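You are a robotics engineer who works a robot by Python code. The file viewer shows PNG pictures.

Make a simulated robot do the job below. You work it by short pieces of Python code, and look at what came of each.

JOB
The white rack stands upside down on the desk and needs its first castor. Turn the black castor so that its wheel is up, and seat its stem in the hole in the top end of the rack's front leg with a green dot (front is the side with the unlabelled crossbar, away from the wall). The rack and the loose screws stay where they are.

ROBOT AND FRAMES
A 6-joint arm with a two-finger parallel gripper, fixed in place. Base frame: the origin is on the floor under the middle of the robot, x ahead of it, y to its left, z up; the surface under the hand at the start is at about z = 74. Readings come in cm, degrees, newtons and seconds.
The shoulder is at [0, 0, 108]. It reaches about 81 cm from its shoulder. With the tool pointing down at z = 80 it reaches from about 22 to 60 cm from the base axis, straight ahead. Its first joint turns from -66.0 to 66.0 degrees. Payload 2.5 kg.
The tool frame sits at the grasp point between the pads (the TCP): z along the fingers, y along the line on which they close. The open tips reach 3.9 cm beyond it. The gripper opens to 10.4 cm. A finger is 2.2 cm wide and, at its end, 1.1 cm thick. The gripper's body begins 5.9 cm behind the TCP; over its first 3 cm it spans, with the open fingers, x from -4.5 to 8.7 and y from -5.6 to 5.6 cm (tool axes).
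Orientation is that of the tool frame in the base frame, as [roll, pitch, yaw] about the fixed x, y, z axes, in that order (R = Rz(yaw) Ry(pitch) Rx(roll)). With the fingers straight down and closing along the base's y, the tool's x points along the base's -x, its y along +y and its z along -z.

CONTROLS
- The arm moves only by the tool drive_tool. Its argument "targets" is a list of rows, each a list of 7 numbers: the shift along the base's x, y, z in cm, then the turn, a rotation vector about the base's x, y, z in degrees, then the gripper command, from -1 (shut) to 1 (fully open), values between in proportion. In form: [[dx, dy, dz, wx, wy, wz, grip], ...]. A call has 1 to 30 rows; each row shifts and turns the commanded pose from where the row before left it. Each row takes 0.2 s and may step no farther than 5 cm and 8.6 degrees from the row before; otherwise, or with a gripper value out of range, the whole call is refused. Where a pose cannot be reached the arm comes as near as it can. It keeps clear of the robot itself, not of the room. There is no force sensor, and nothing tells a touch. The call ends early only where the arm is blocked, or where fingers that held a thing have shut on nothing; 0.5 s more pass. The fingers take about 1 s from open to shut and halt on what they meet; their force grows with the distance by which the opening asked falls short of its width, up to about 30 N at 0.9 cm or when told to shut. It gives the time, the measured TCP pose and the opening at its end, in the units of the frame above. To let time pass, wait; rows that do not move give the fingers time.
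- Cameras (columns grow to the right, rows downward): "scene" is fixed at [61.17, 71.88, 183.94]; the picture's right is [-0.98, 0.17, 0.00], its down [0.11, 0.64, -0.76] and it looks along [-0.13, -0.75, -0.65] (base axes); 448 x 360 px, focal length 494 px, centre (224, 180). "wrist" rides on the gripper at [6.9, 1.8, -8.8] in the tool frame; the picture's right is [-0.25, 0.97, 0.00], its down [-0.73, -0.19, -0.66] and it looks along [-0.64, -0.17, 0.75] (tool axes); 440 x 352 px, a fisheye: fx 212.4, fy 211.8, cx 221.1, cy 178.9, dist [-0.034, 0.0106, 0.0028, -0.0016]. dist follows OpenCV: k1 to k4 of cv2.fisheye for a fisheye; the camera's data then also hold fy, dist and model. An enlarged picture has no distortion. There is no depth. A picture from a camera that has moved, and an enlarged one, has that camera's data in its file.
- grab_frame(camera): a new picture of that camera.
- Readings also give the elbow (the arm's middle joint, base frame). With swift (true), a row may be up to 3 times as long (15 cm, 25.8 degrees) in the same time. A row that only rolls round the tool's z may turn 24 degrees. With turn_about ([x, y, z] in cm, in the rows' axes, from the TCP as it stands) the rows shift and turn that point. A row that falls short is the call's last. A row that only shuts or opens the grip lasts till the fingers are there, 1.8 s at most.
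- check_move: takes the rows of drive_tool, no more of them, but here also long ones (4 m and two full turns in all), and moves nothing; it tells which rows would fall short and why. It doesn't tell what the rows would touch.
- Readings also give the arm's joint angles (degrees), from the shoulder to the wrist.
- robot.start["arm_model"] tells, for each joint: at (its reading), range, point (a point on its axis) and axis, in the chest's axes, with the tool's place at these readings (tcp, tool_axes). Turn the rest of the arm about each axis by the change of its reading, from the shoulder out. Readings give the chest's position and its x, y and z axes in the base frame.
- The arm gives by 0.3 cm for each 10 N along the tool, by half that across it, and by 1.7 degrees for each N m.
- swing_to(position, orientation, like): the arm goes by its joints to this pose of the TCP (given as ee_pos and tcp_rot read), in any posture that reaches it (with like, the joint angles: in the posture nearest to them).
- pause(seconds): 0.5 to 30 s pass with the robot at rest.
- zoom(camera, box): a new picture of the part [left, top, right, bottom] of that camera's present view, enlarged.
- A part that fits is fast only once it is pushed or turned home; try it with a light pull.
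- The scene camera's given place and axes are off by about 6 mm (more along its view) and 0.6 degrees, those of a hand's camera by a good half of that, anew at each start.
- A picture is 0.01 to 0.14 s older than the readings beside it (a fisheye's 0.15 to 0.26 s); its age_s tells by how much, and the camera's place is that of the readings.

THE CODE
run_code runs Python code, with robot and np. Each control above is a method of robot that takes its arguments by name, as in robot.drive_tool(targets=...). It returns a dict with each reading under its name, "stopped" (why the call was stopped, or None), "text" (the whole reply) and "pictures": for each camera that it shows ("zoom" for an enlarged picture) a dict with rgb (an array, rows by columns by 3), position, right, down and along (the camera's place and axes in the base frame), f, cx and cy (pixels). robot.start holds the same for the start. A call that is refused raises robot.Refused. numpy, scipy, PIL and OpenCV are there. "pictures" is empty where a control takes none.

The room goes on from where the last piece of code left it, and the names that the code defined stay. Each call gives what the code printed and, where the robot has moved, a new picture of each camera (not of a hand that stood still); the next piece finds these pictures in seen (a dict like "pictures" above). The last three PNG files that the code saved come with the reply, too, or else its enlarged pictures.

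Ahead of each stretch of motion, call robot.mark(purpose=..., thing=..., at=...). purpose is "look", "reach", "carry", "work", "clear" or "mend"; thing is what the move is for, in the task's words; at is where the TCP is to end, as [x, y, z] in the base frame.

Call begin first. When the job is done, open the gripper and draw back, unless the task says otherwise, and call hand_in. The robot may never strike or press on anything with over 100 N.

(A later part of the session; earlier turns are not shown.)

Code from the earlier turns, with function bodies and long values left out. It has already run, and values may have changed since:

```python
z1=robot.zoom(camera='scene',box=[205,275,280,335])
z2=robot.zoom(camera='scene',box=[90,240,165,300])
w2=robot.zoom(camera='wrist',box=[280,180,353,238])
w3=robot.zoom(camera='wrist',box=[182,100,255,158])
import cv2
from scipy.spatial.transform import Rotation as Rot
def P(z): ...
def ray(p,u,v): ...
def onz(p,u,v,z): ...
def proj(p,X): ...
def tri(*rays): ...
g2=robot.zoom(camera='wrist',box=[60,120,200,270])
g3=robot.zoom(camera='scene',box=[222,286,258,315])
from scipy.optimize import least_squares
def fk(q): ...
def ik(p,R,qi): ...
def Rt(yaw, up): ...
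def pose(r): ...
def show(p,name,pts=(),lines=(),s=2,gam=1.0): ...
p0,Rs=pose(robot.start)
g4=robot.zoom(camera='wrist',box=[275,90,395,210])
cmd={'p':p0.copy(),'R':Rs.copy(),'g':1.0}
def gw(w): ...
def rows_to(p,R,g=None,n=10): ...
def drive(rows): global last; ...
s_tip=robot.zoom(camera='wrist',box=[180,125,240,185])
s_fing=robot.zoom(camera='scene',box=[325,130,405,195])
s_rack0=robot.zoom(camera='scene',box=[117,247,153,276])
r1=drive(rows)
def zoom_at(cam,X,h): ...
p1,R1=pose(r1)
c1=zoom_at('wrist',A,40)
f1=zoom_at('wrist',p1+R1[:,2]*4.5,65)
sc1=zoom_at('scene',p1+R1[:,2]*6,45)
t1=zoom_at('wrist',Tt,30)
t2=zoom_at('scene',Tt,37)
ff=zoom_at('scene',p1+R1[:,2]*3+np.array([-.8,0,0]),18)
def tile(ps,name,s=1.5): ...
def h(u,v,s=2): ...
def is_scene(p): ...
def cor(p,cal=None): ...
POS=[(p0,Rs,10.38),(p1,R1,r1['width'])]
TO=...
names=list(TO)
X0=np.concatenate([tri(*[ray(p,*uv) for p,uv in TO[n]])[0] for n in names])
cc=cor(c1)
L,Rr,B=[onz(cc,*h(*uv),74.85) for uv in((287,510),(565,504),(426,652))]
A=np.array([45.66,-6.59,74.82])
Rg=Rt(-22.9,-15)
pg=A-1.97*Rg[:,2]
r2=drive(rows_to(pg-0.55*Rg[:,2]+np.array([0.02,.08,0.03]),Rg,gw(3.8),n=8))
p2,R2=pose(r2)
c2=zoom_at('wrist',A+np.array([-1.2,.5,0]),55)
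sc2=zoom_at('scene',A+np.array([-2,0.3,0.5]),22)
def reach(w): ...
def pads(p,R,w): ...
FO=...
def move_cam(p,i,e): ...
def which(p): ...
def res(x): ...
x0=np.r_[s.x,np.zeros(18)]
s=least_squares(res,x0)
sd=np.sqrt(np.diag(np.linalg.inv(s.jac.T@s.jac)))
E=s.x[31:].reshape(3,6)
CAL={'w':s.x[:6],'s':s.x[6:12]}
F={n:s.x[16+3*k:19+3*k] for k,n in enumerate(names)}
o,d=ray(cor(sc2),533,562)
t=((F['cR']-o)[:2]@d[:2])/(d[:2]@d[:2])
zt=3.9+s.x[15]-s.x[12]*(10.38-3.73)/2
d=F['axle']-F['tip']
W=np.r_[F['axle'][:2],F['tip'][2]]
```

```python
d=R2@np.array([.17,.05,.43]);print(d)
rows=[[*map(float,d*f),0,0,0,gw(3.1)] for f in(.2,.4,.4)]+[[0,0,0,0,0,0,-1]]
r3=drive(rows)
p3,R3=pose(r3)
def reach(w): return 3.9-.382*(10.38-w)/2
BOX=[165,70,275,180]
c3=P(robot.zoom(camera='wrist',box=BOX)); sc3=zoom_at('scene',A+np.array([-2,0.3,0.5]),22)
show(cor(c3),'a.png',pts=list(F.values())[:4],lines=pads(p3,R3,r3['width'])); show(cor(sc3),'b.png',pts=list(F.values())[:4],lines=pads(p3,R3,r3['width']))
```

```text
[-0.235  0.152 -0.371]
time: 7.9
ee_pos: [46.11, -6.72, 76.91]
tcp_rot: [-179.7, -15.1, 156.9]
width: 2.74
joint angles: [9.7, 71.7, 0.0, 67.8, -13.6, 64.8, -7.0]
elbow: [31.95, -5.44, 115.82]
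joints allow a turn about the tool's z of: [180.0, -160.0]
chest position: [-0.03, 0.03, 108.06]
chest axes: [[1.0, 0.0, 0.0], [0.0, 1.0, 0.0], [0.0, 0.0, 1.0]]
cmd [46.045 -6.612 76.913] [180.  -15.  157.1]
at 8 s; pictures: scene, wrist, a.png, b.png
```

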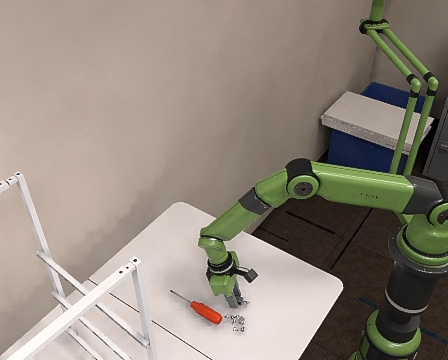

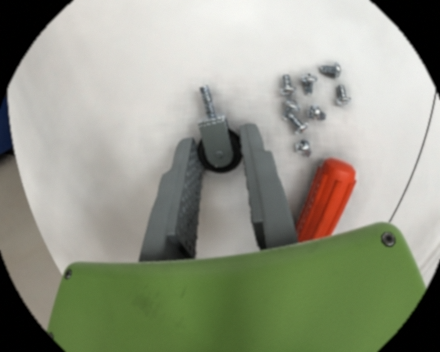

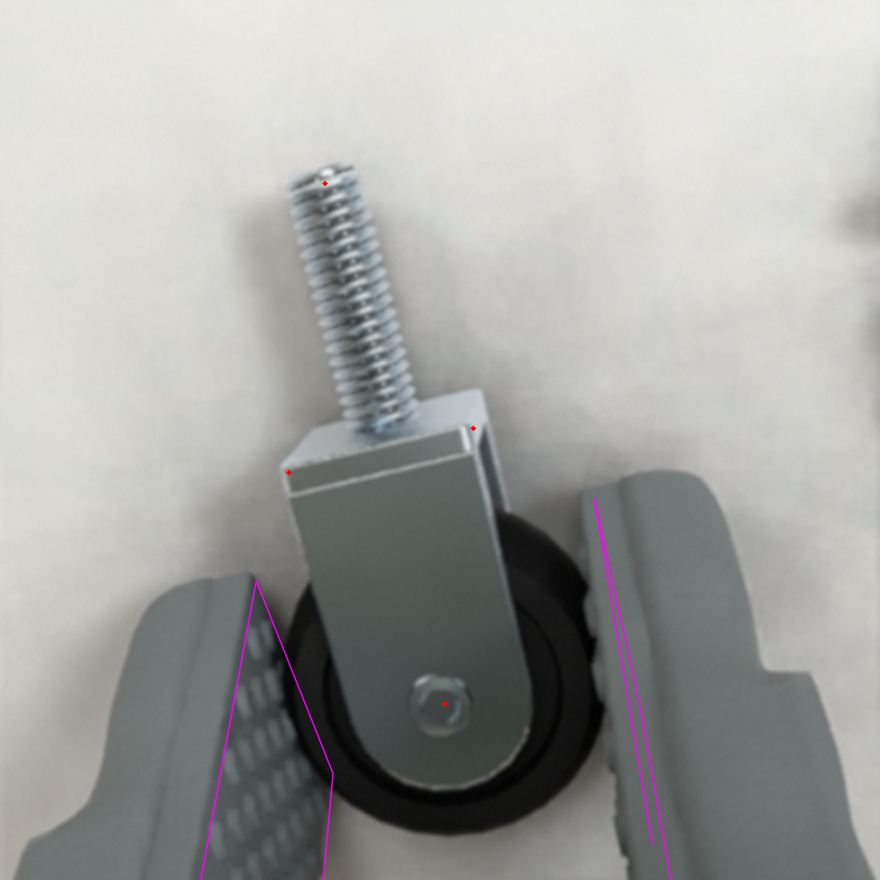

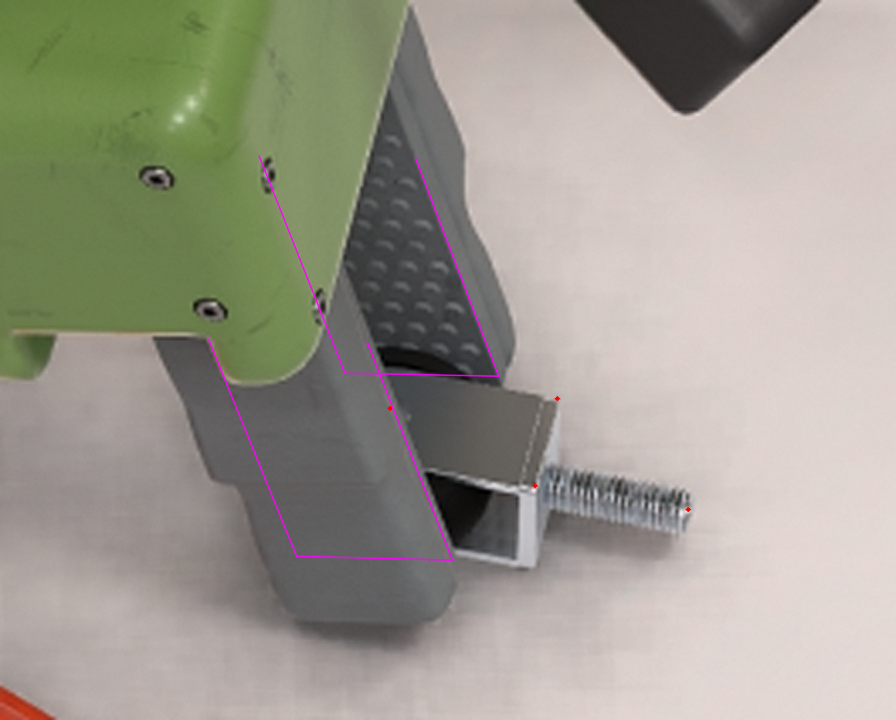

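```python
def plane(p,a,b):
    o,d1=ray(p,*a);_,d2=ray(p,*b);n=np.cross(d1,d2);return o,n/np.linalg.norm(n)
def hit(r,pl):
    o,d=r;c,n=pl;return o+d*((c-o)@n)/(d@n)
pl=plane(cor(P(w2)),(108,2),(265,332));print(pl)
H=hit(ray(cor(P(z2)),270.5,123),pl);print('hole',H)
for uv in((268,97),(308,125),(276,151),(235,122)):print(onz(cor(P(z2)),*uv,H[2])-H)
a,b=onz(cor(P(z2)),196,155,H[2]),onz(cor(P(z2)),0,310,H[2]);print(np.degrees(np.arctan2(*(b-a)[[1,0]])))
print('dot',hit(ray(cor(P(w2)),191.5,186),(H-0.75*np.array([.77,.64,0]),np.array([.77,.64,0]))))
TIP=np.array([3.79,0,3.03]); AX=np.array([np.cos(np.radians(15)),0,np.sin(np.radians(15))])
Rf=Rt(36,75);print(Rf@AX)
pf=H-Rf@TIP;print(pf)
# flowing path: Bezier for the TCP, first straight up, ending 5 cm short of and 4 cm above the leg
fw=np.array([np.cos(np.radians(36)),np.sin(np.radians(36)),0])
pe=pf-5*fw+np.array([0,0,5.])
B=[cmd['p'],cmd['p']+np.array([0,0,24]),pe-9*fw+np.array([0,-3,-6]),pe]
n=28;t=np.linspace(0,1,n+1);ss=t*t*(3-2*t)
pts=[(1-u)**3*B[0]+3*u*(1-u)**2*B[1]+3*u*u*(1-u)*B[2]+u**3*B[3] for u in ss]
Rl=[Rt(-22.9+58.9*u,-15+90*u) for u in ss]
rows=[[*map(float,pts[i+1]-pts[i]),*map(float,np.degrees(Rot.from_matrix(Rl[i+1]@Rl[i].T).as_rotvec())),-1] for i in range(n)]
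q=np.array(r3['joint angles'])
for pp,RR,w in zip(pts[1:],Rl[1:],rows):
    q,e=ik(pp,RR,q);print(pp,pp+RR@TIP,q,e,round(np.linalg.norm(w[:3]),1),round(np.linalg.norm(w[3:6]),1))
print(robot.check_move(targets=rows)['text'])
show(P(s_rack0),'a.png')
```

```text
(array([ 17.232,   5.168, 136.927]), array([ 0.302, -0.953, -0.011]))
hole [ 66.673  20.972 126.686]
[ 0.031 -0.883  0.   ]
[-0.932  0.235  0.   ]
[-0.102  0.946  0.   ]
[ 0.885 -0.193  0.   ]
40.32318668823554
dot [65.837 20.803 99.401]
[ 0. -0. -1.]
[ 65.098  19.828 131.131]
[46.046 -6.611 77.182] [41.955 -4.901 75.21 ] [  9.636  71.015   0.     68.697 -13.351  64.039  -7.059] 0.0 0.3 0.4
[46.05  -6.602 77.966] [41.973 -4.951 75.919] [  9.478  69.331   0.     70.584 -13.262  62.659  -6.899] 0.0 0.8 1.2
[46.069 -6.566 79.231] [42.016 -5.008 77.064] [  9.212  66.694   0.     73.406 -13.162  60.612  -6.683] 0.0 1.3 1.9
[46.115 -6.475 80.945] [42.104 -5.044 78.62 ] [  8.828  63.261   0.     76.838 -13.093  58.153  -6.474] 0.0 1.7 2.5
[46.205 -6.301 83.075] [42.258 -5.023 80.559] [  8.316  59.185   0.     80.553 -13.081  55.544  -6.342] 0.0 2.1 3.1
[46.355 -6.012 85.586] [42.499 -4.91  82.854] [  7.668  54.616   0.     84.243 -13.126  53.023  -6.372] 0.0 2.5 3.6
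[46.58  -5.582 88.437] [42.85  -4.673 85.469] [  6.881  49.707   0.     87.631 -13.194  50.789  -6.657] 0.0 2.9 4.1
[46.893 -4.99  91.581] [43.327 -4.283 88.366] [  5.958  44.62    0.     90.475 -13.225  48.989  -7.288] 0.0 3.2 4.5
[47.302 -4.225 94.965] [43.943 -3.719 91.5  ] [  4.909  39.536   0.     92.576 -13.137  47.7    -8.341] 0.0 3.5 4.9
[47.813 -3.281 98.53 ] [44.702 -2.969 94.82 ] [  3.757  34.647   0.     93.793 -12.84   46.924  -9.86 ] 0.0 3.7 5.2
[ 48.427  -2.165 102.212] [45.605 -2.029 98.267] [  2.531  30.151   0.     94.05  -12.253  46.585 -11.84 ] 0.0 3.9 5.4
[ 49.138  -0.892 105.942] [ 46.644  -0.904 101.78 ] [  1.268  26.223   0.     93.345 -11.302  46.557 -14.238] 0.0 4.0 5.6
[ 49.94    0.516 109.652] [ 47.803   0.389 105.297] [  0.012  23.002   0.     91.747  -9.926  46.682 -16.988] 0.0 4.0 5.7
[ 50.819   2.03  113.272] [ 49.063   1.829 108.753] [ -1.192  20.567   0.     89.38   -8.071  46.814 -20.024] 0.0 4.0 5.8
[ 51.761   3.615 116.737] [ 50.399   3.382 112.086] [ -2.304  18.933   0.     86.405  -5.693  46.838 -23.296] 0.0 3.9 5.8
[ 52.747   5.234 119.99 ] [ 51.781   5.014 115.24 ] [ -3.29   18.065   0.     83.001  -2.764  46.688 -26.776] 0.0 3.8 5.7
[ 53.759   6.849 122.979] [ 53.18    6.684 118.164] [ -4.129  17.883   0.     79.344   0.718  46.35  -30.449] 0.0 3.5 5.6
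[ 54.774   8.422 125.667] [ 54.566   8.351 120.82 ] [ -4.813  18.283   0.     75.599   4.722  45.848 -34.305] 0.0 3.3 5.4
[ 55.773   9.921 128.027] [ 55.908   9.975 123.177] [ -5.346  19.146   0.     71.907   9.176  45.237 -38.326] 0.0 3.0 5.2
[ 56.734  11.315 130.046] [ 57.181  11.517 125.219] [ -5.742  20.353   0.     68.384  13.969  44.589 -42.475] 0.0 2.6 4.9
[ 57.639  12.581 131.726] [ 58.36   12.945 126.942] [ -6.022  21.783   0.     65.12   18.944  43.976 -46.684] 0.0 2.3 4.5
[ 58.469  13.7   133.081] [ 59.424  14.23  128.353] [ -6.207  23.325   0.     62.182  23.913  43.457 -50.848] 0.0 1.9 4.1
[ 59.208  14.659 134.136] [ 60.358  15.351 129.473] [ -6.323  24.871   0.     59.614  28.657  43.072 -54.824] 0.0 1.6 3.6
[ 59.841  15.452 134.925] [ 61.146  16.291 130.327] [ -6.388  26.322   0.     57.451  32.952  42.832 -58.443] 0.0 1.3 3.1
[ 60.354  16.073 135.485] [ 61.778  17.038 130.948] [ -6.42   27.583   0.     55.72   36.581  42.717 -61.527] 0.0 1.0 2.5
[ 60.735  16.522 135.854] [ 62.242  17.584 131.365] [ -6.433  28.571   0.     54.445  39.354  42.688 -63.901] 0.0 0.7 1.9
[ 60.972  16.796 136.063] [ 62.529  17.919 131.606] [ -6.437  29.207   0.     53.655  41.109  42.698 -65.415] 0.0 0.4 1.2
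[ 61.053  16.889 136.131] [ 62.628  18.033 131.686] [ -6.437  29.43    0.     53.384  41.719  42.707 -65.942] 0.0 0.1 0.4
every row is in reach
at 8 s; pictures: scene, wrist, a.png
```

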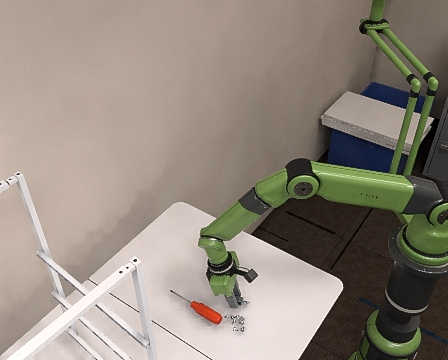

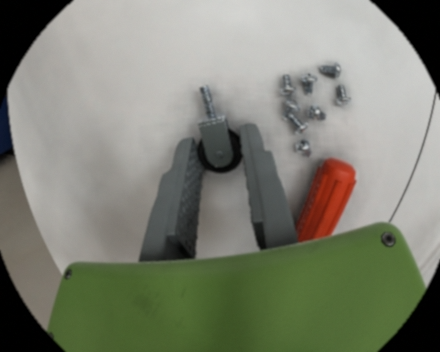

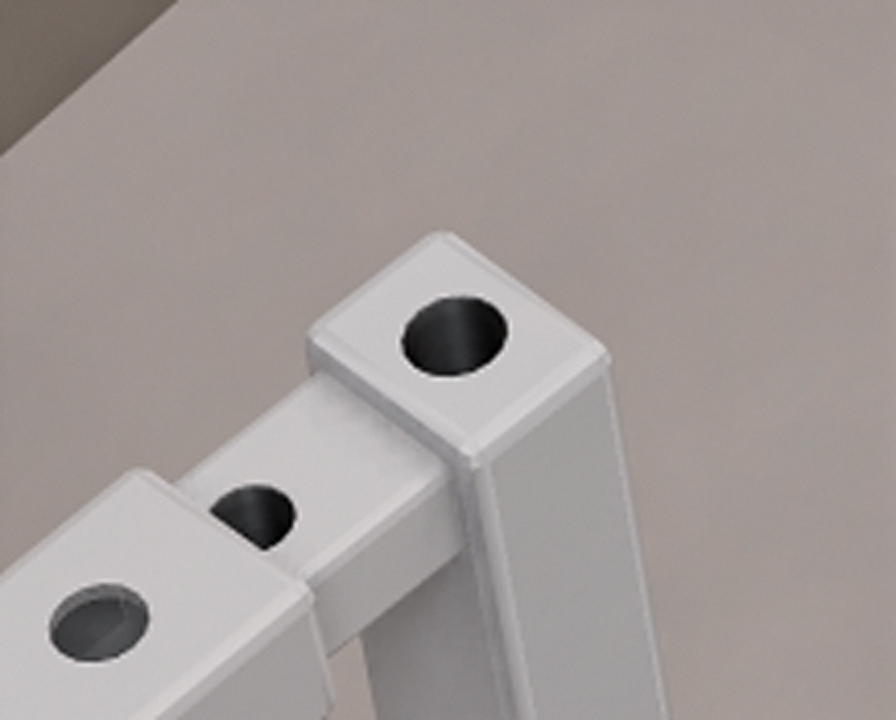

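```python
robot.mark(purpose='carry',thing='black castor to the hole in the front leg with the green dot',at=[float(x) for x in pf])
r4=drive(rows)
p4,R4=pose(r4)
c4=P(robot.zoom(camera='wrist',box=BOX))
h4=zoom_at('wrist',H,30)
sc4=zoom_at('scene',p4+R4@TIP+np.array([-.5,0,2.3]),30)
show(cor(c4),'a.png',pts=[p4+R4@TIP]);show(cor(h4),'b.png',pts=[H]);show(cor(sc4),'c.png',pts=[p4+R4@TIP,p4+R4@(TIP-2*AX)],lines=pads(p4,R4,r4['width']))
```

```text
time: 13.8
ee_pos: [61.09, 16.92, 136.11]
tcp_rot: [180.0, 75.1, -144.2]
width: 2.74
joint angles: [-6.5, 29.3, 0.0, 53.7, 42.0, 42.2, -65.9]
elbow: [18.38, 2.05, 135.6]
joints allow a turn about the tool's z of: [240.0, -100.0]
chest position: [-0.03, 0.03, 108.06]
chest axes: [[1.0, 0.0, 0.0], [0.0, 1.0, 0.0], [0.0, 0.0, 1.0]]
cmd [ 61.053  16.889 136.131] [-180.   75. -144.]
at 14 s; pictures: scene, wrist, a.png, b.png, c.png
```

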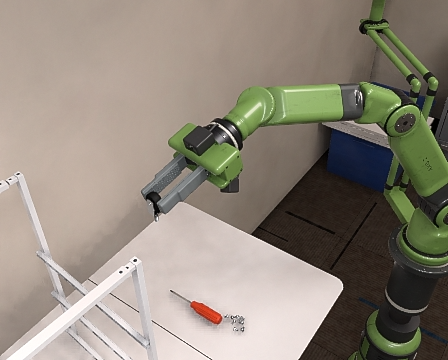

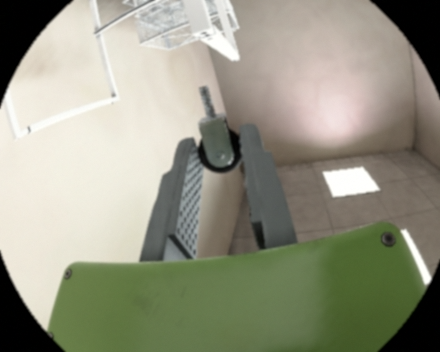

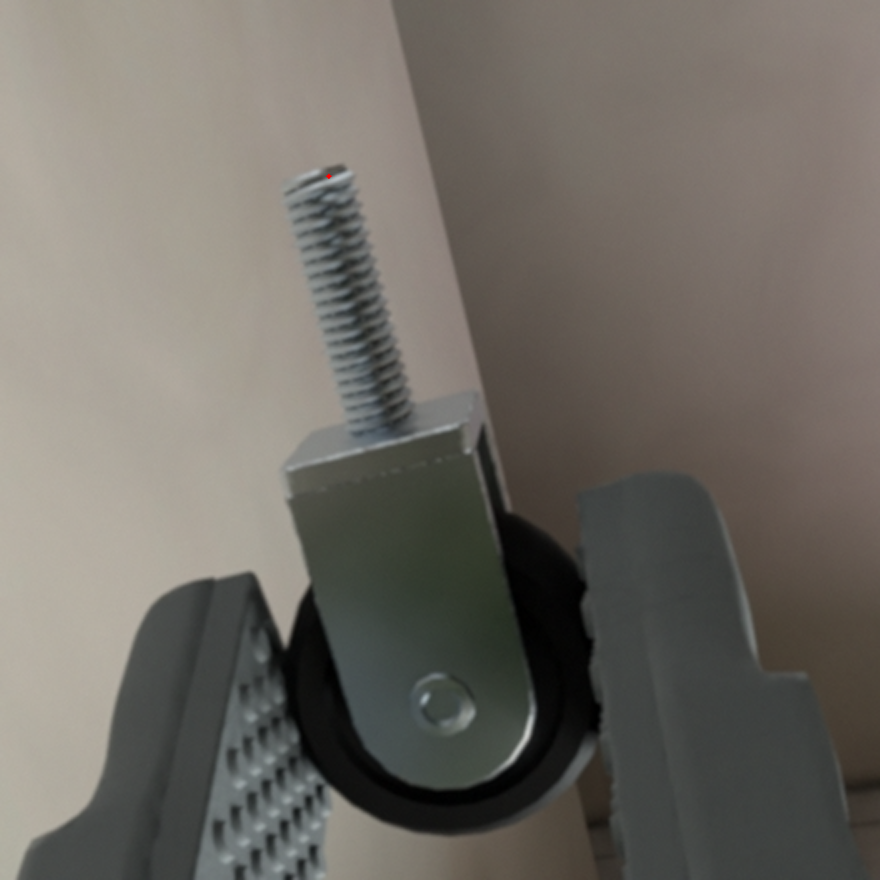

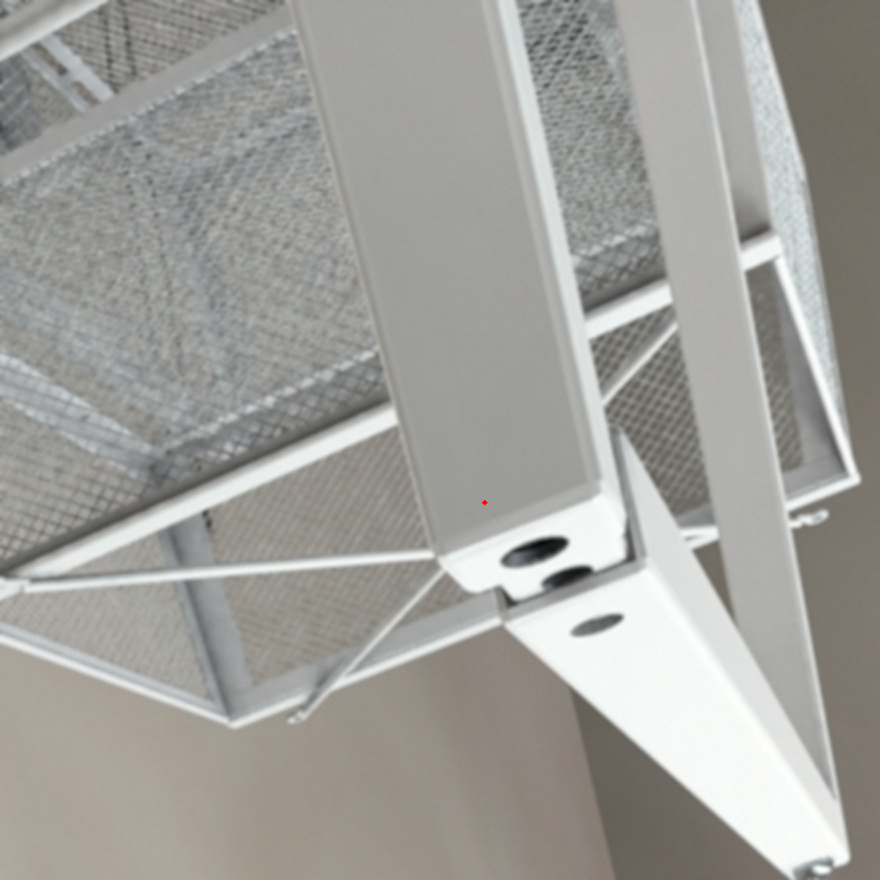

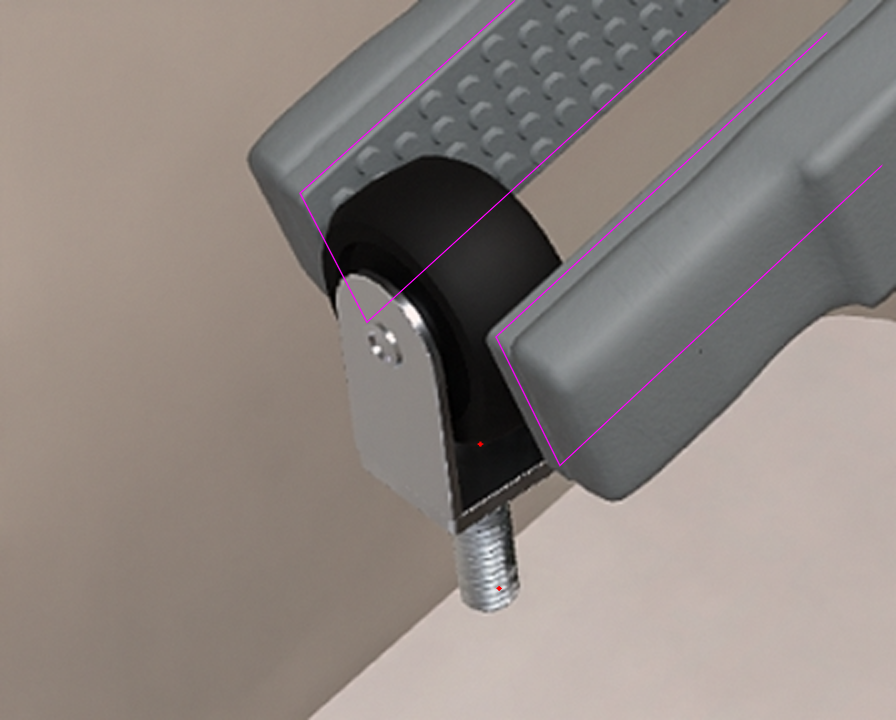

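```python
H,e=tri(ray(cor(h4),*h(535.5,551.5)),ray(cor(P(s_rack0)),*h(455,336)));print('hole',H,e)
T,e=tri(ray(cor(c4),*h(317,180)),ray(cor(sc4),*h(490,588)));print('tip',T,e,R4.T@(T-p4))
n1=plane(cor(c4),h(317,180),h(381,428))[1]
n1b=plane(cor(c4),h(289,500),h(357,728))[1]; n1c=plane(cor(c4),h(473,455),h(533,690))[1]
n2=plane(cor(sc4),h(438,360),h(454,520))[1]; n3=plane(cor(sc4),h(336,305),h(358,455))[1]
for a in(n1,n1b,n1c):
  for b in(n2,n3):
    d=np.cross(a,b);d/=np.linalg.norm(d)*-np.sign(d[2]);print(d,R4.T@d)
st4=zoom_at('scene',T+np.array([0,0,1.8]),19)
sw4=zoom_at('wrist',T+np.array([0,0,1.2]),30)
rb=P(robot.zoom(camera='wrist',box=[5,40,135,170]))
def circ(C,r,ax=np.array([0,0,1.]),n=24):
    u=np.cross(ax,[1,0,.01]);u/=np.linalg.norm(u);v=np.cross(ax,u)
    return [C+r*(np.cos(a)*u+np.sin(a)*v) for a in np.linspace(0,2*np.pi,n+1)]
def stem(p,T,ax,r=.3,L=1.95):
    s_=np.cross(ax,T-p['position']);s_/=np.linalg.norm(s_)
    return [circ(T,r,ax),[T+r*s_,T+r*s_-L*ax],[T-r*s_,T-r*s_-L*ax]]
show(cor(st4),'a.png',lines=stem(cor(st4),T,R4@AX));show(cor(sw4),'b.png',lines=stem(cor(sw4),T,R4@AX));show(rb,'c.png')
```

```text
hole [ 66.64   21.336 127.081] [0.002, 0.002]
tip [ 62.765  18.018 131.664] [0.016, 0.016] [ 3.782 -0.09   3.077]
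[ 0.025  0.026 -0.999] [0.957 0.006 0.291]
[-0.001  0.012 -1.   ] [0.965 0.01  0.264]
[ 0.025  0.015 -1.   ] [ 0.958 -0.003  0.285]
[-0.     0.004 -1.   ] [0.966 0.003 0.259]
[ 0.026  0.004 -1.   ] [ 0.96  -0.012  0.279]
[ 0.    -0.011 -1.   ] [ 0.968 -0.009  0.251]
at 14 s; pictures: a.png, b.png, c.png
```

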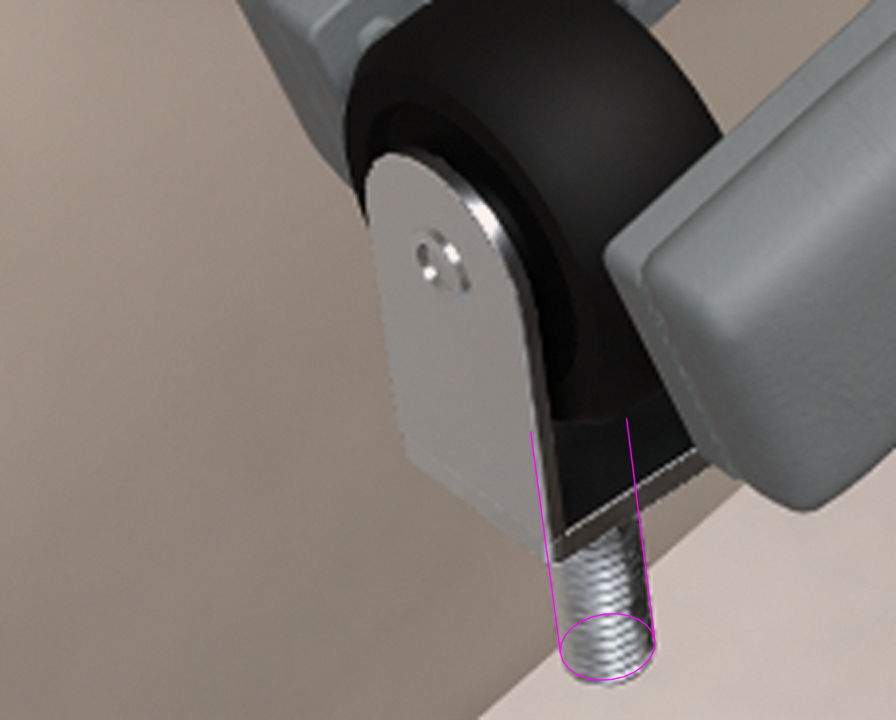

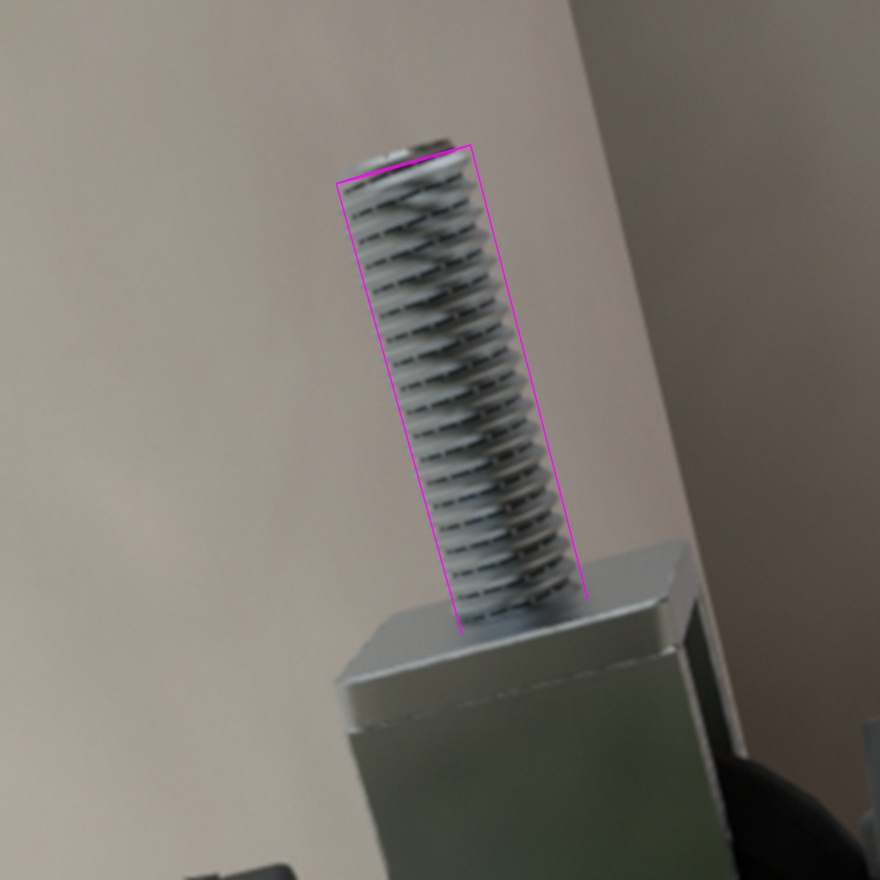

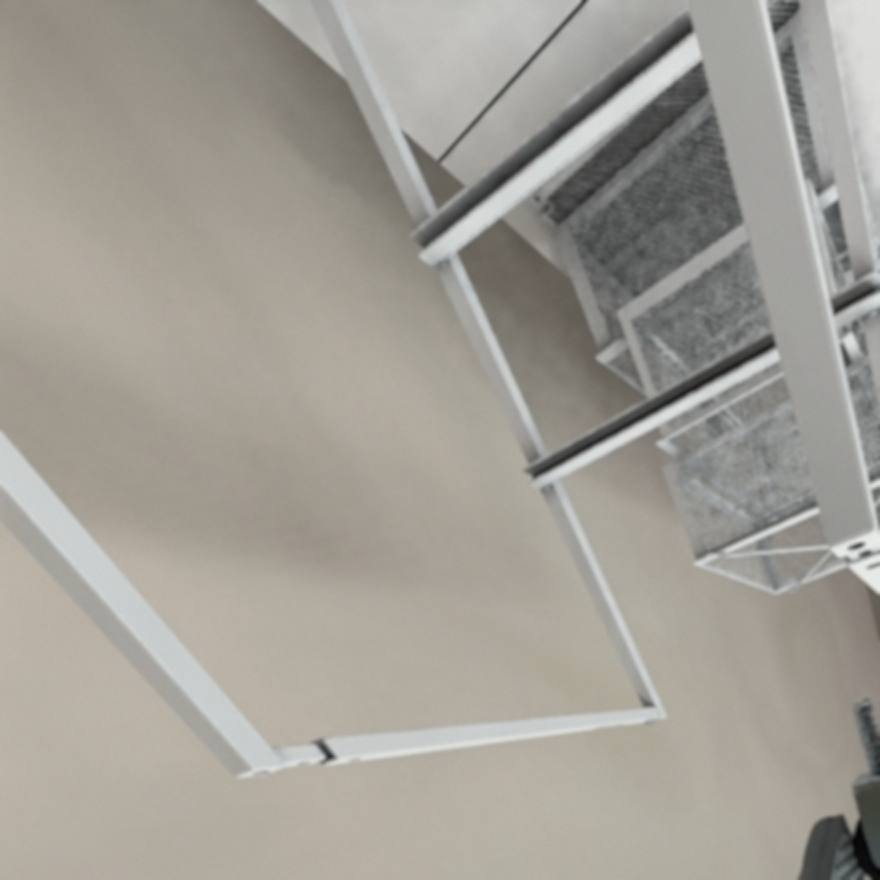

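```python
TIP=R4.T@(T-p4)+.04*AX
d=H+np.array([0,0,.5])-(p4+R4@TIP);print(d)
n=9;t=np.linspace(0,1,n+1);ss=t*t*(3-2*t)
M=np.array([d[0]*.85,d[1]*.85,d[2]*.35])
pts=[2*u*(1-u)*M+u*u*d for u in ss]
r5=drive([[*map(float,pts[i+1]-pts[i]),0,0,0,-1] for i in range(n)])
SB=[112,234,156,269]; WB=[178,62,238,122]
def look(r,draw=True):
    p,R=pose(r)
    w=cor(P(robot.zoom(camera='wrist',box=WB))); s_=cor(P(robot.zoom(camera='scene',box=SB)))
    for q,nm in((w,'a.png'),(s_,'b.png')):
        show(q,nm,lines=(stem(q,p+R@TIP,R@AX)+[circ(H,.32)]) if draw else ())
    return w,s_
w5,s5=look(r5)
show(s5,'c.png')
```

```text
[ 3.875  3.318 -4.042]
time: 16.2
ee_pos: [64.94, 20.24, 132.04]
tcp_rot: [-179.9, 75.1, -144.1]
width: 2.74
joint angles: [-9.8, 38.7, 0.0, 45.7, 41.3, 38.2, -63.1]
elbow: [22.31, 4.1, 132.28]
joints allow a turn about the tool's z of: [230.0, -110.0]
chest position: [-0.03, 0.03, 108.06]
chest axes: [[1.0, 0.0, 0.0], [0.0, 1.0, 0.0], [0.0, 0.0, 1.0]]
cmd [ 64.928  20.207 132.088] [-180.   75. -144.]
at 16 s; pictures: scene, wrist, a.png, b.png, c.png
```

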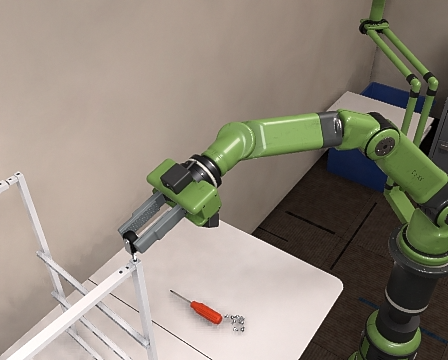

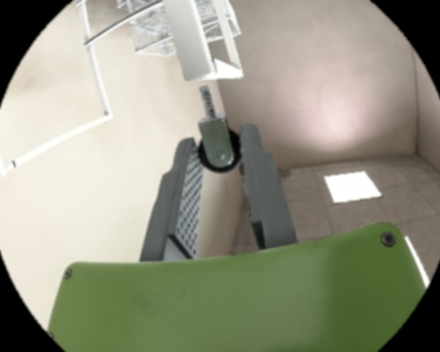

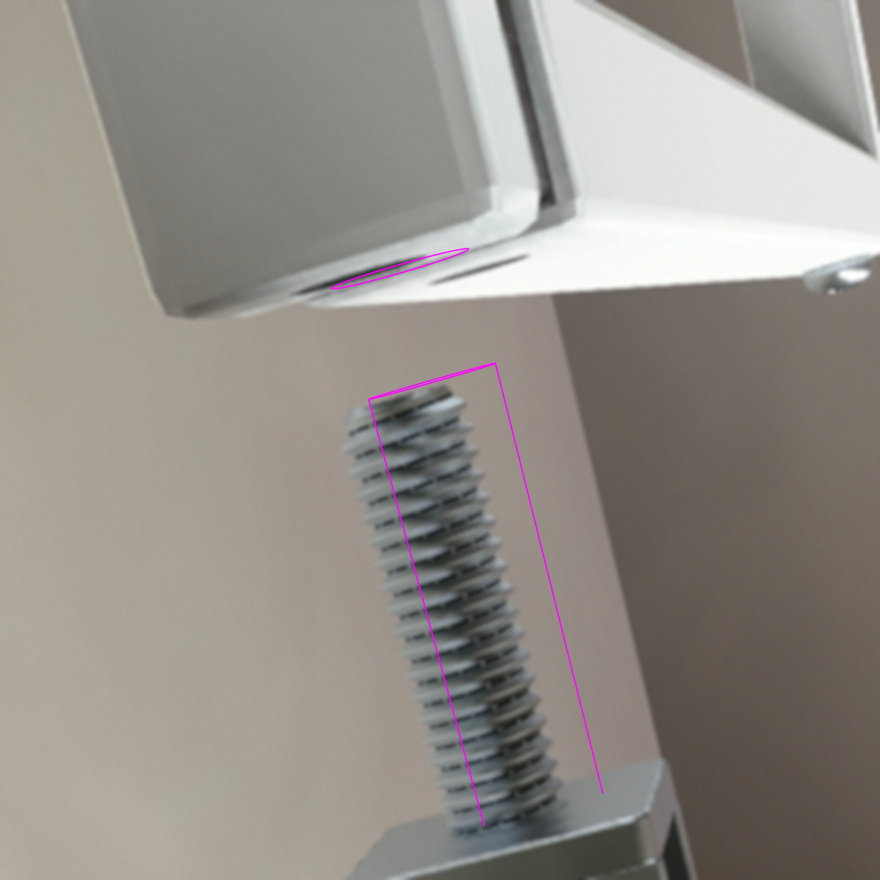

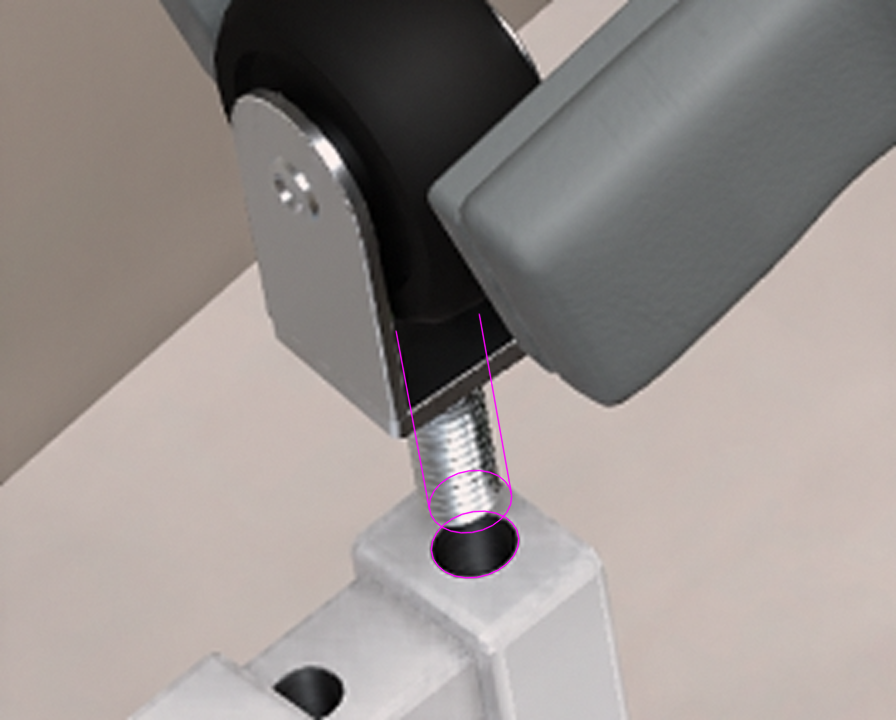

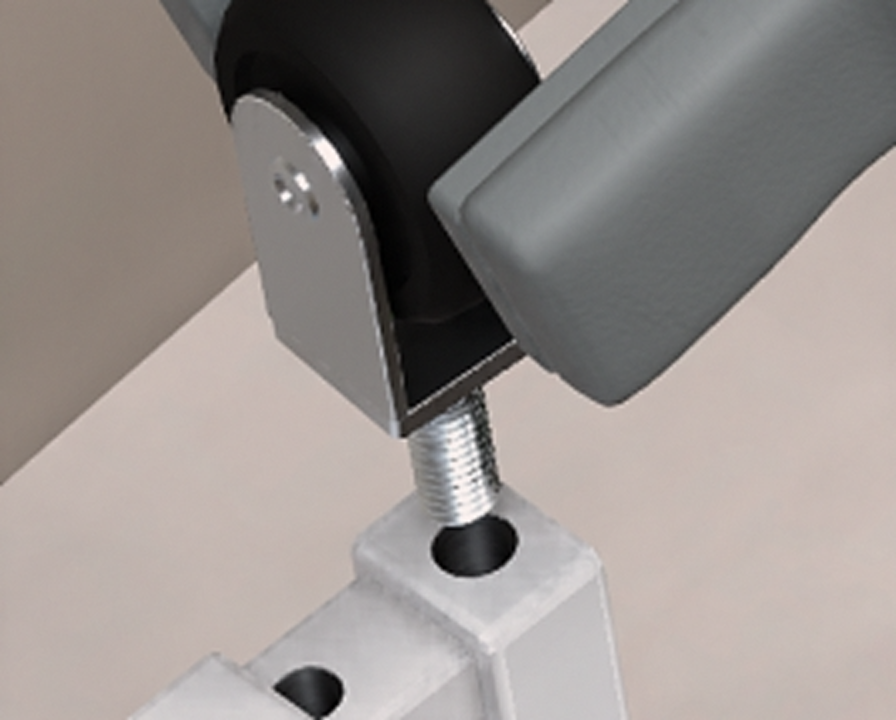

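```python
Hh,e=tri(ray(w5,*h(360,278)),ray(s5,*h(474.5,545)));print(Hh,e)
Th,e=tri(ray(w5,*h(401,396)),ray(s5,*h(459.5,498)));print(Th,e,Hh-Th)
dn=np.array([0,0,-1.])
show(w5,'a.png',pts=[Hh],lines=stem(w5,Th,dn));show(s5,'b.png',lines=stem(s5,Th+np.array([0,0,.04]),dn))
wz=cor(P(robot.zoom(camera='wrist',box=[184,66,220,102])));show(wz,'c.png',pts=[Hh,Th])
```

```text
[ 66.676  21.212 127.032] [0.071, 0.071]
[ 66.706  21.245 127.555] [0.037, 0.037] [-0.03  -0.033 -0.524]
at 16 s; pictures: a.png, b.png, c.png
```

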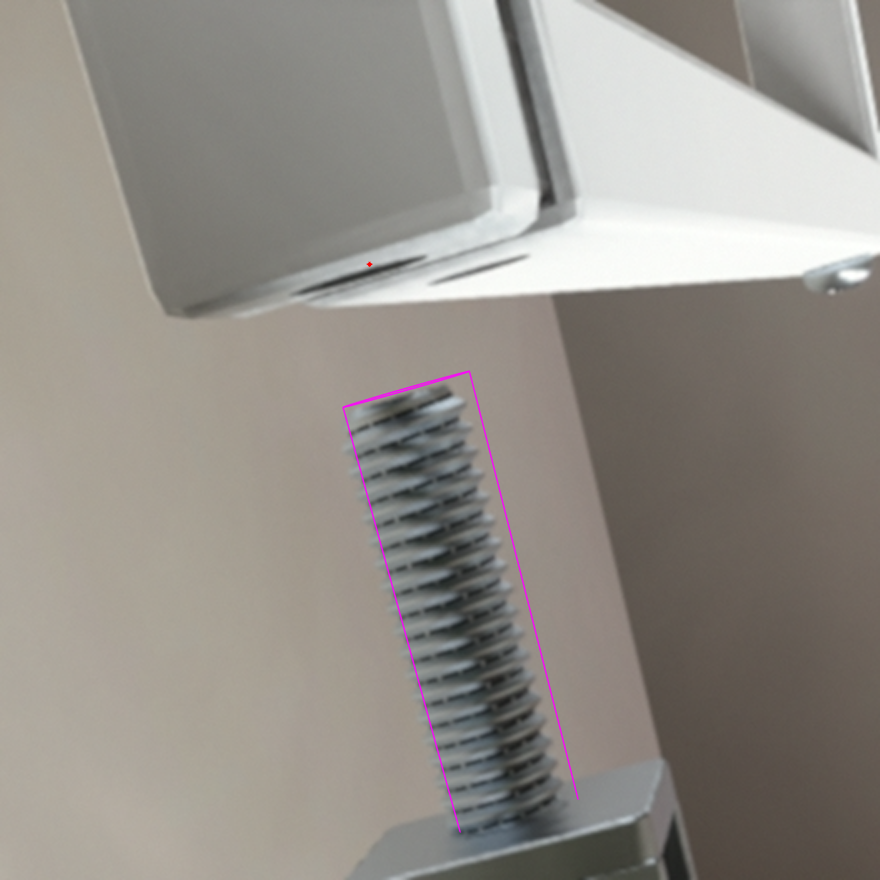

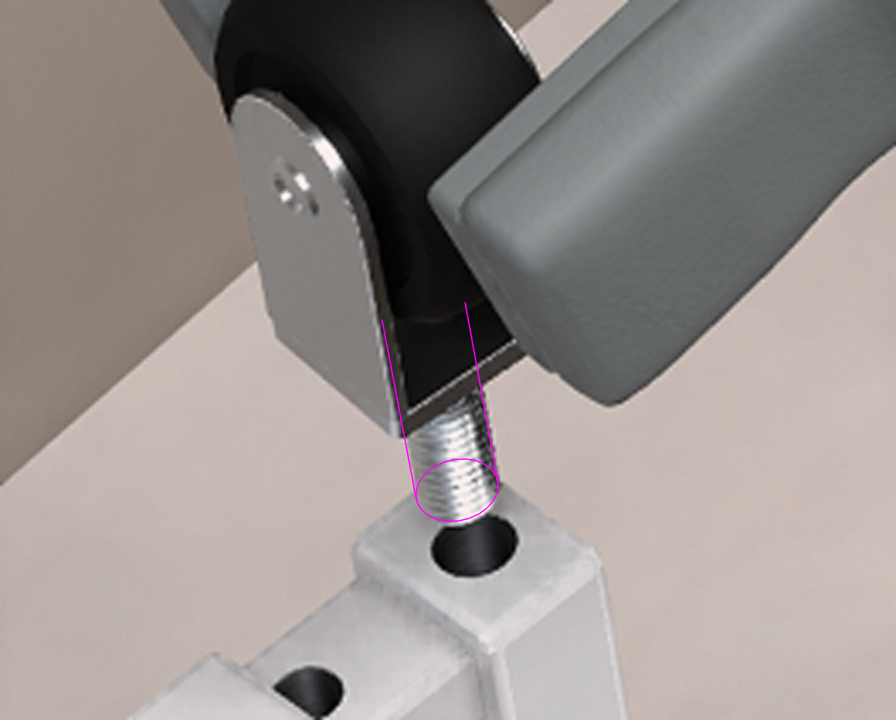

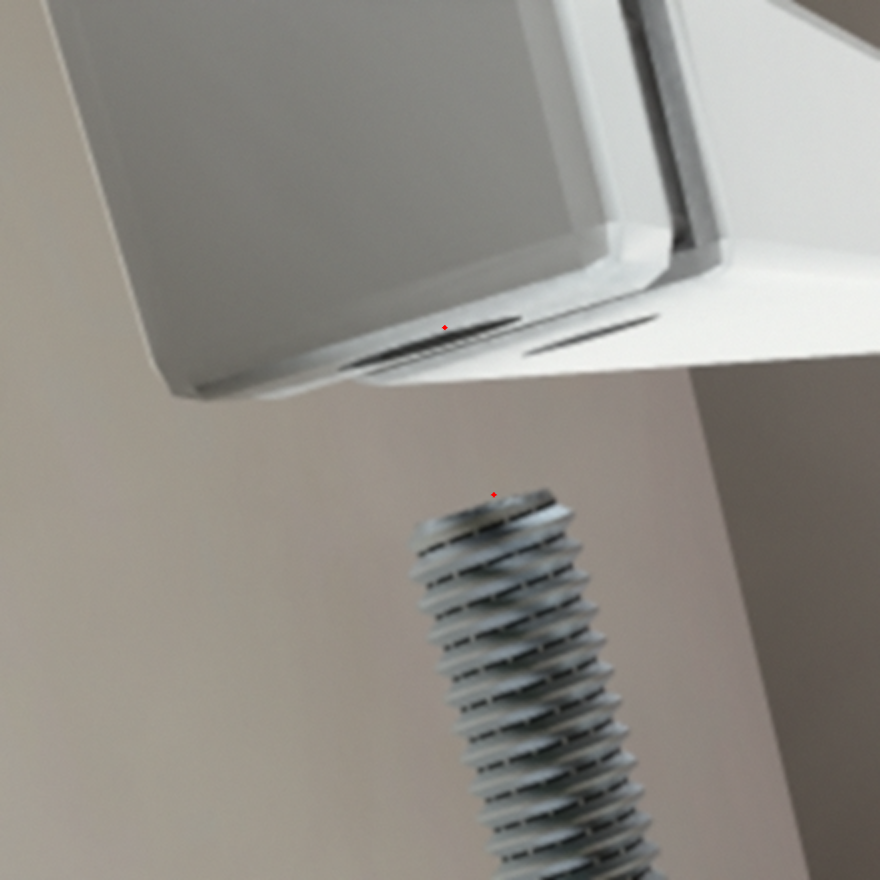

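```python
r6=drive(rows_to(cmd['p']+np.array([-.04,-.045,-.46]),cmd['R'],n=3))
w6,s6=look(r6,False)
```

```text
time: 17.1
ee_pos: [64.94, 20.21, 131.59]
tcp_rot: [-179.9, 75.1, -144.1]
width: 2.74
joint angles: [-9.8, 38.2, 0.0, 47.7, 43.5, 37.0, -65.0]
elbow: [22.5, 4.15, 132.35]
joints allow a turn about the tool's z of: [230.0, -100.0]
chest position: [-0.03, 0.03, 108.06]
chest axes: [[1.0, 0.0, 0.0], [0.0, 1.0, 0.0], [0.0, 0.0, 1.0]]
cmd [ 64.888  20.162 131.628] [-180.   75. -144.]
at 17 s; pictures: scene, wrist, a.png, b.png
```

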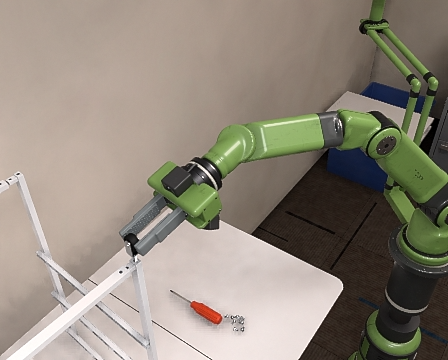

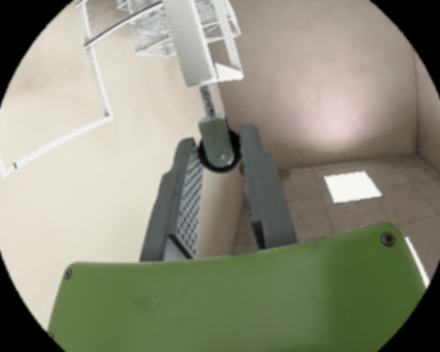

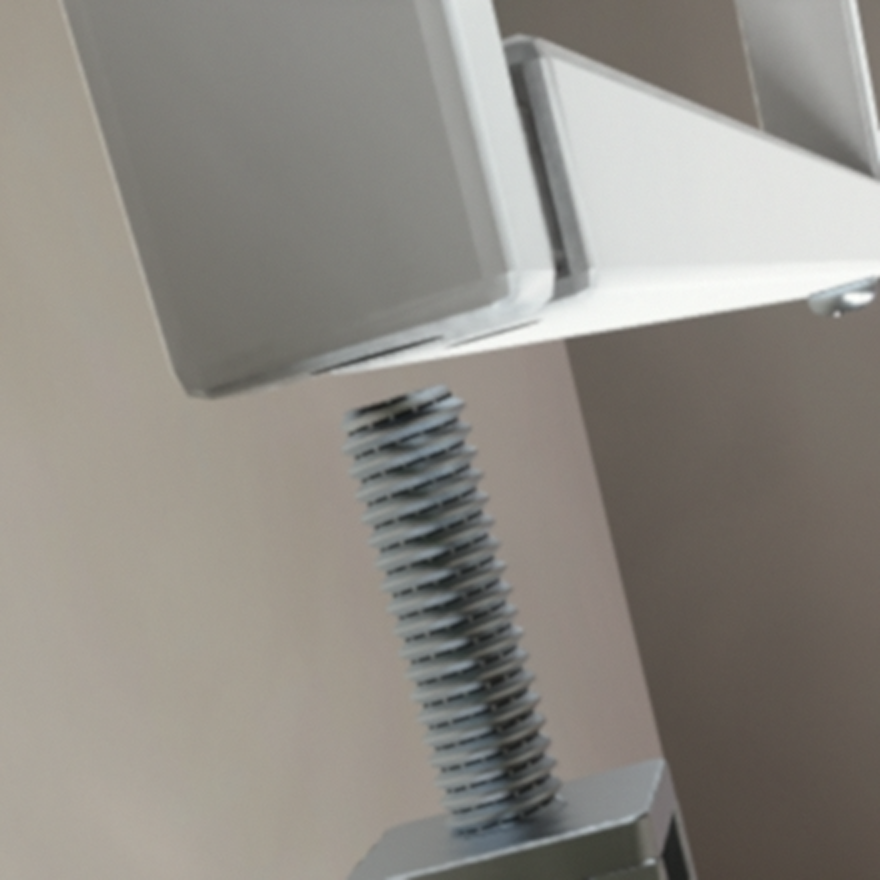

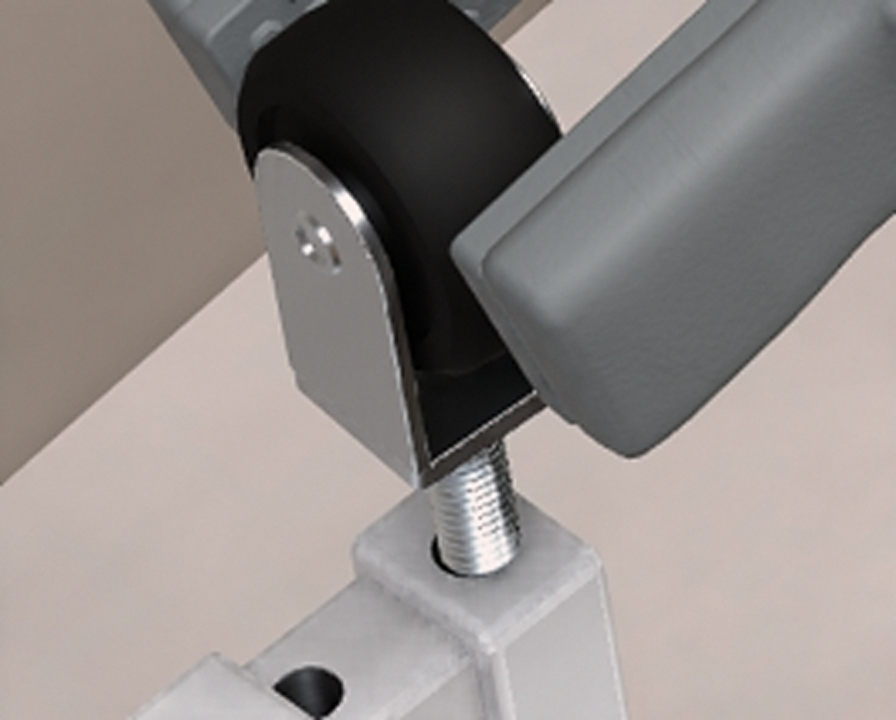

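```python
w6b,s6b=look(r6,False)
print(w6['position'],w6b['position'],w6['age_s'],w6b['age_s'],s6['age_s'],s6b['age_s'])
g=robot.grab_frame(camera='wrist');print(g['text'],g.keys())
def shift(a,b,box):
    ga=cv2.resize(cv2.cvtColor(np.array(a['rgb']).astype(np.uint8),cv2.COLOR_RGB2GRAY),None,fx=4,fy=4,interpolation=cv2.INTER_CUBIC)
    gb=cv2.resize(cv2.cvtColor(np.array(b['rgb']).astype(np.uint8),cv2.COLOR_RGB2GRAY),None,fx=4,fy=4,interpolation=cv2.INTER_CUBIC)
    l,t,r_,bt=[2*v for v in box]
    m=cv2.matchTemplate(gb,ga[t:bt,l:r_],cv2.TM_CCOEFF_NORMED);_,mx,_,loc=cv2.minMaxLoc(m)
    return (loc[0]-l)/2,(loc[1]-t)/2,round(mx,3)
print(shift(s5,s6,[240,90,560,330]),shift(s5,s6b,[240,90,560,330]),shift(s5,s6b,[200,600,640,710]))
print(shift(w5,w6,[420,130,560,235]),shift(w5,w6b,[420,130,560,235]))
```

```text
[ 55.584  15.571 127.114] [ 55.584  15.571 127.114] 0.239 0.239 0.079 0.079
taken dict_keys(['stopped', 'text', 'taken', 'pictures'])
(22.0, 53.5, 0.99) (22.0, 53.5, 0.99) (0.0, 0.0, 0.973)
(15.0, 73.5, 0.927) (15.0, 73.5, 0.927)
at 17 s; pictures: a.png, b.png
```

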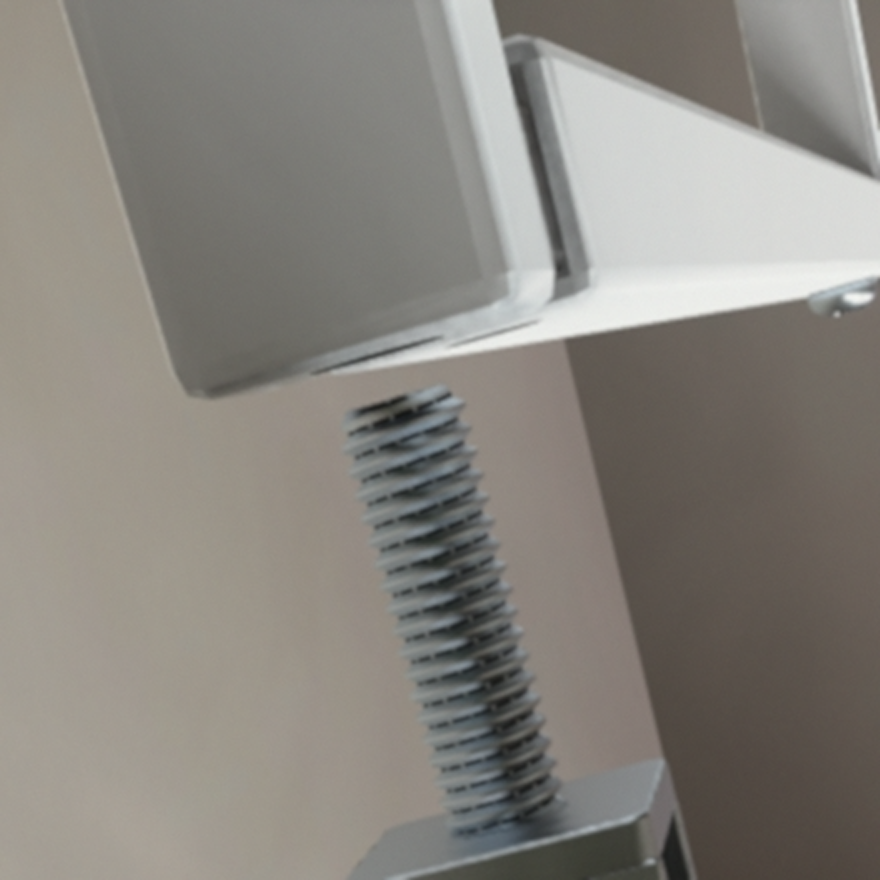

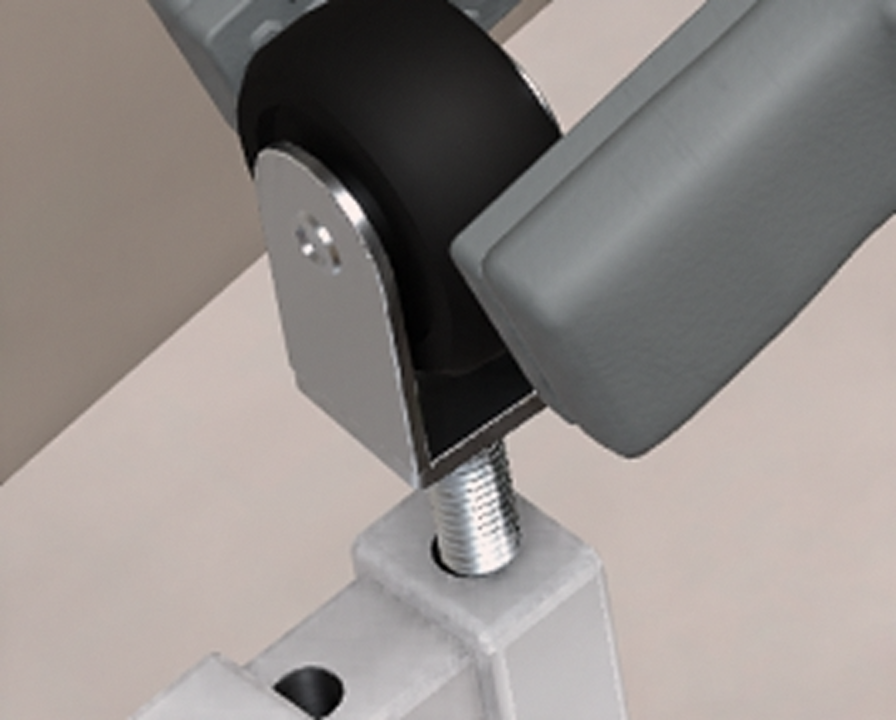

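```python
r7=robot.pause(seconds=.5);print(r7['text'])
w7,s7=look(r7,False)
print(shift(s5,s7,[240,90,560,330]),shift(s5,s7,[200,600,640,710]),shift(w6,w7,[420,200,580,315]))
```

```text
time: 17.6
ee_pos: [64.94, 20.2, 131.63]
tcp_rot: [-179.9, 75.1, -144.1]
width: 2.74
joint angles: [-9.8, 38.2, 0.0, 47.7, 43.4, 37.1, -64.9]
elbow: [22.0, 3.8, 132.31]
chest position: [-0.03, 0.03, 108.06]
chest axes: [[1.0, 0.0, 0.0], [0.0, 1.0, 0.0], [0.0, 0.0, 1.0]]
(23.0, 49.0, 0.991) (0.0, 0.0, 0.975) (1.0, 43.5, 0.982)
at 18 s; pictures: scene, wrist, a.png, b.png
```

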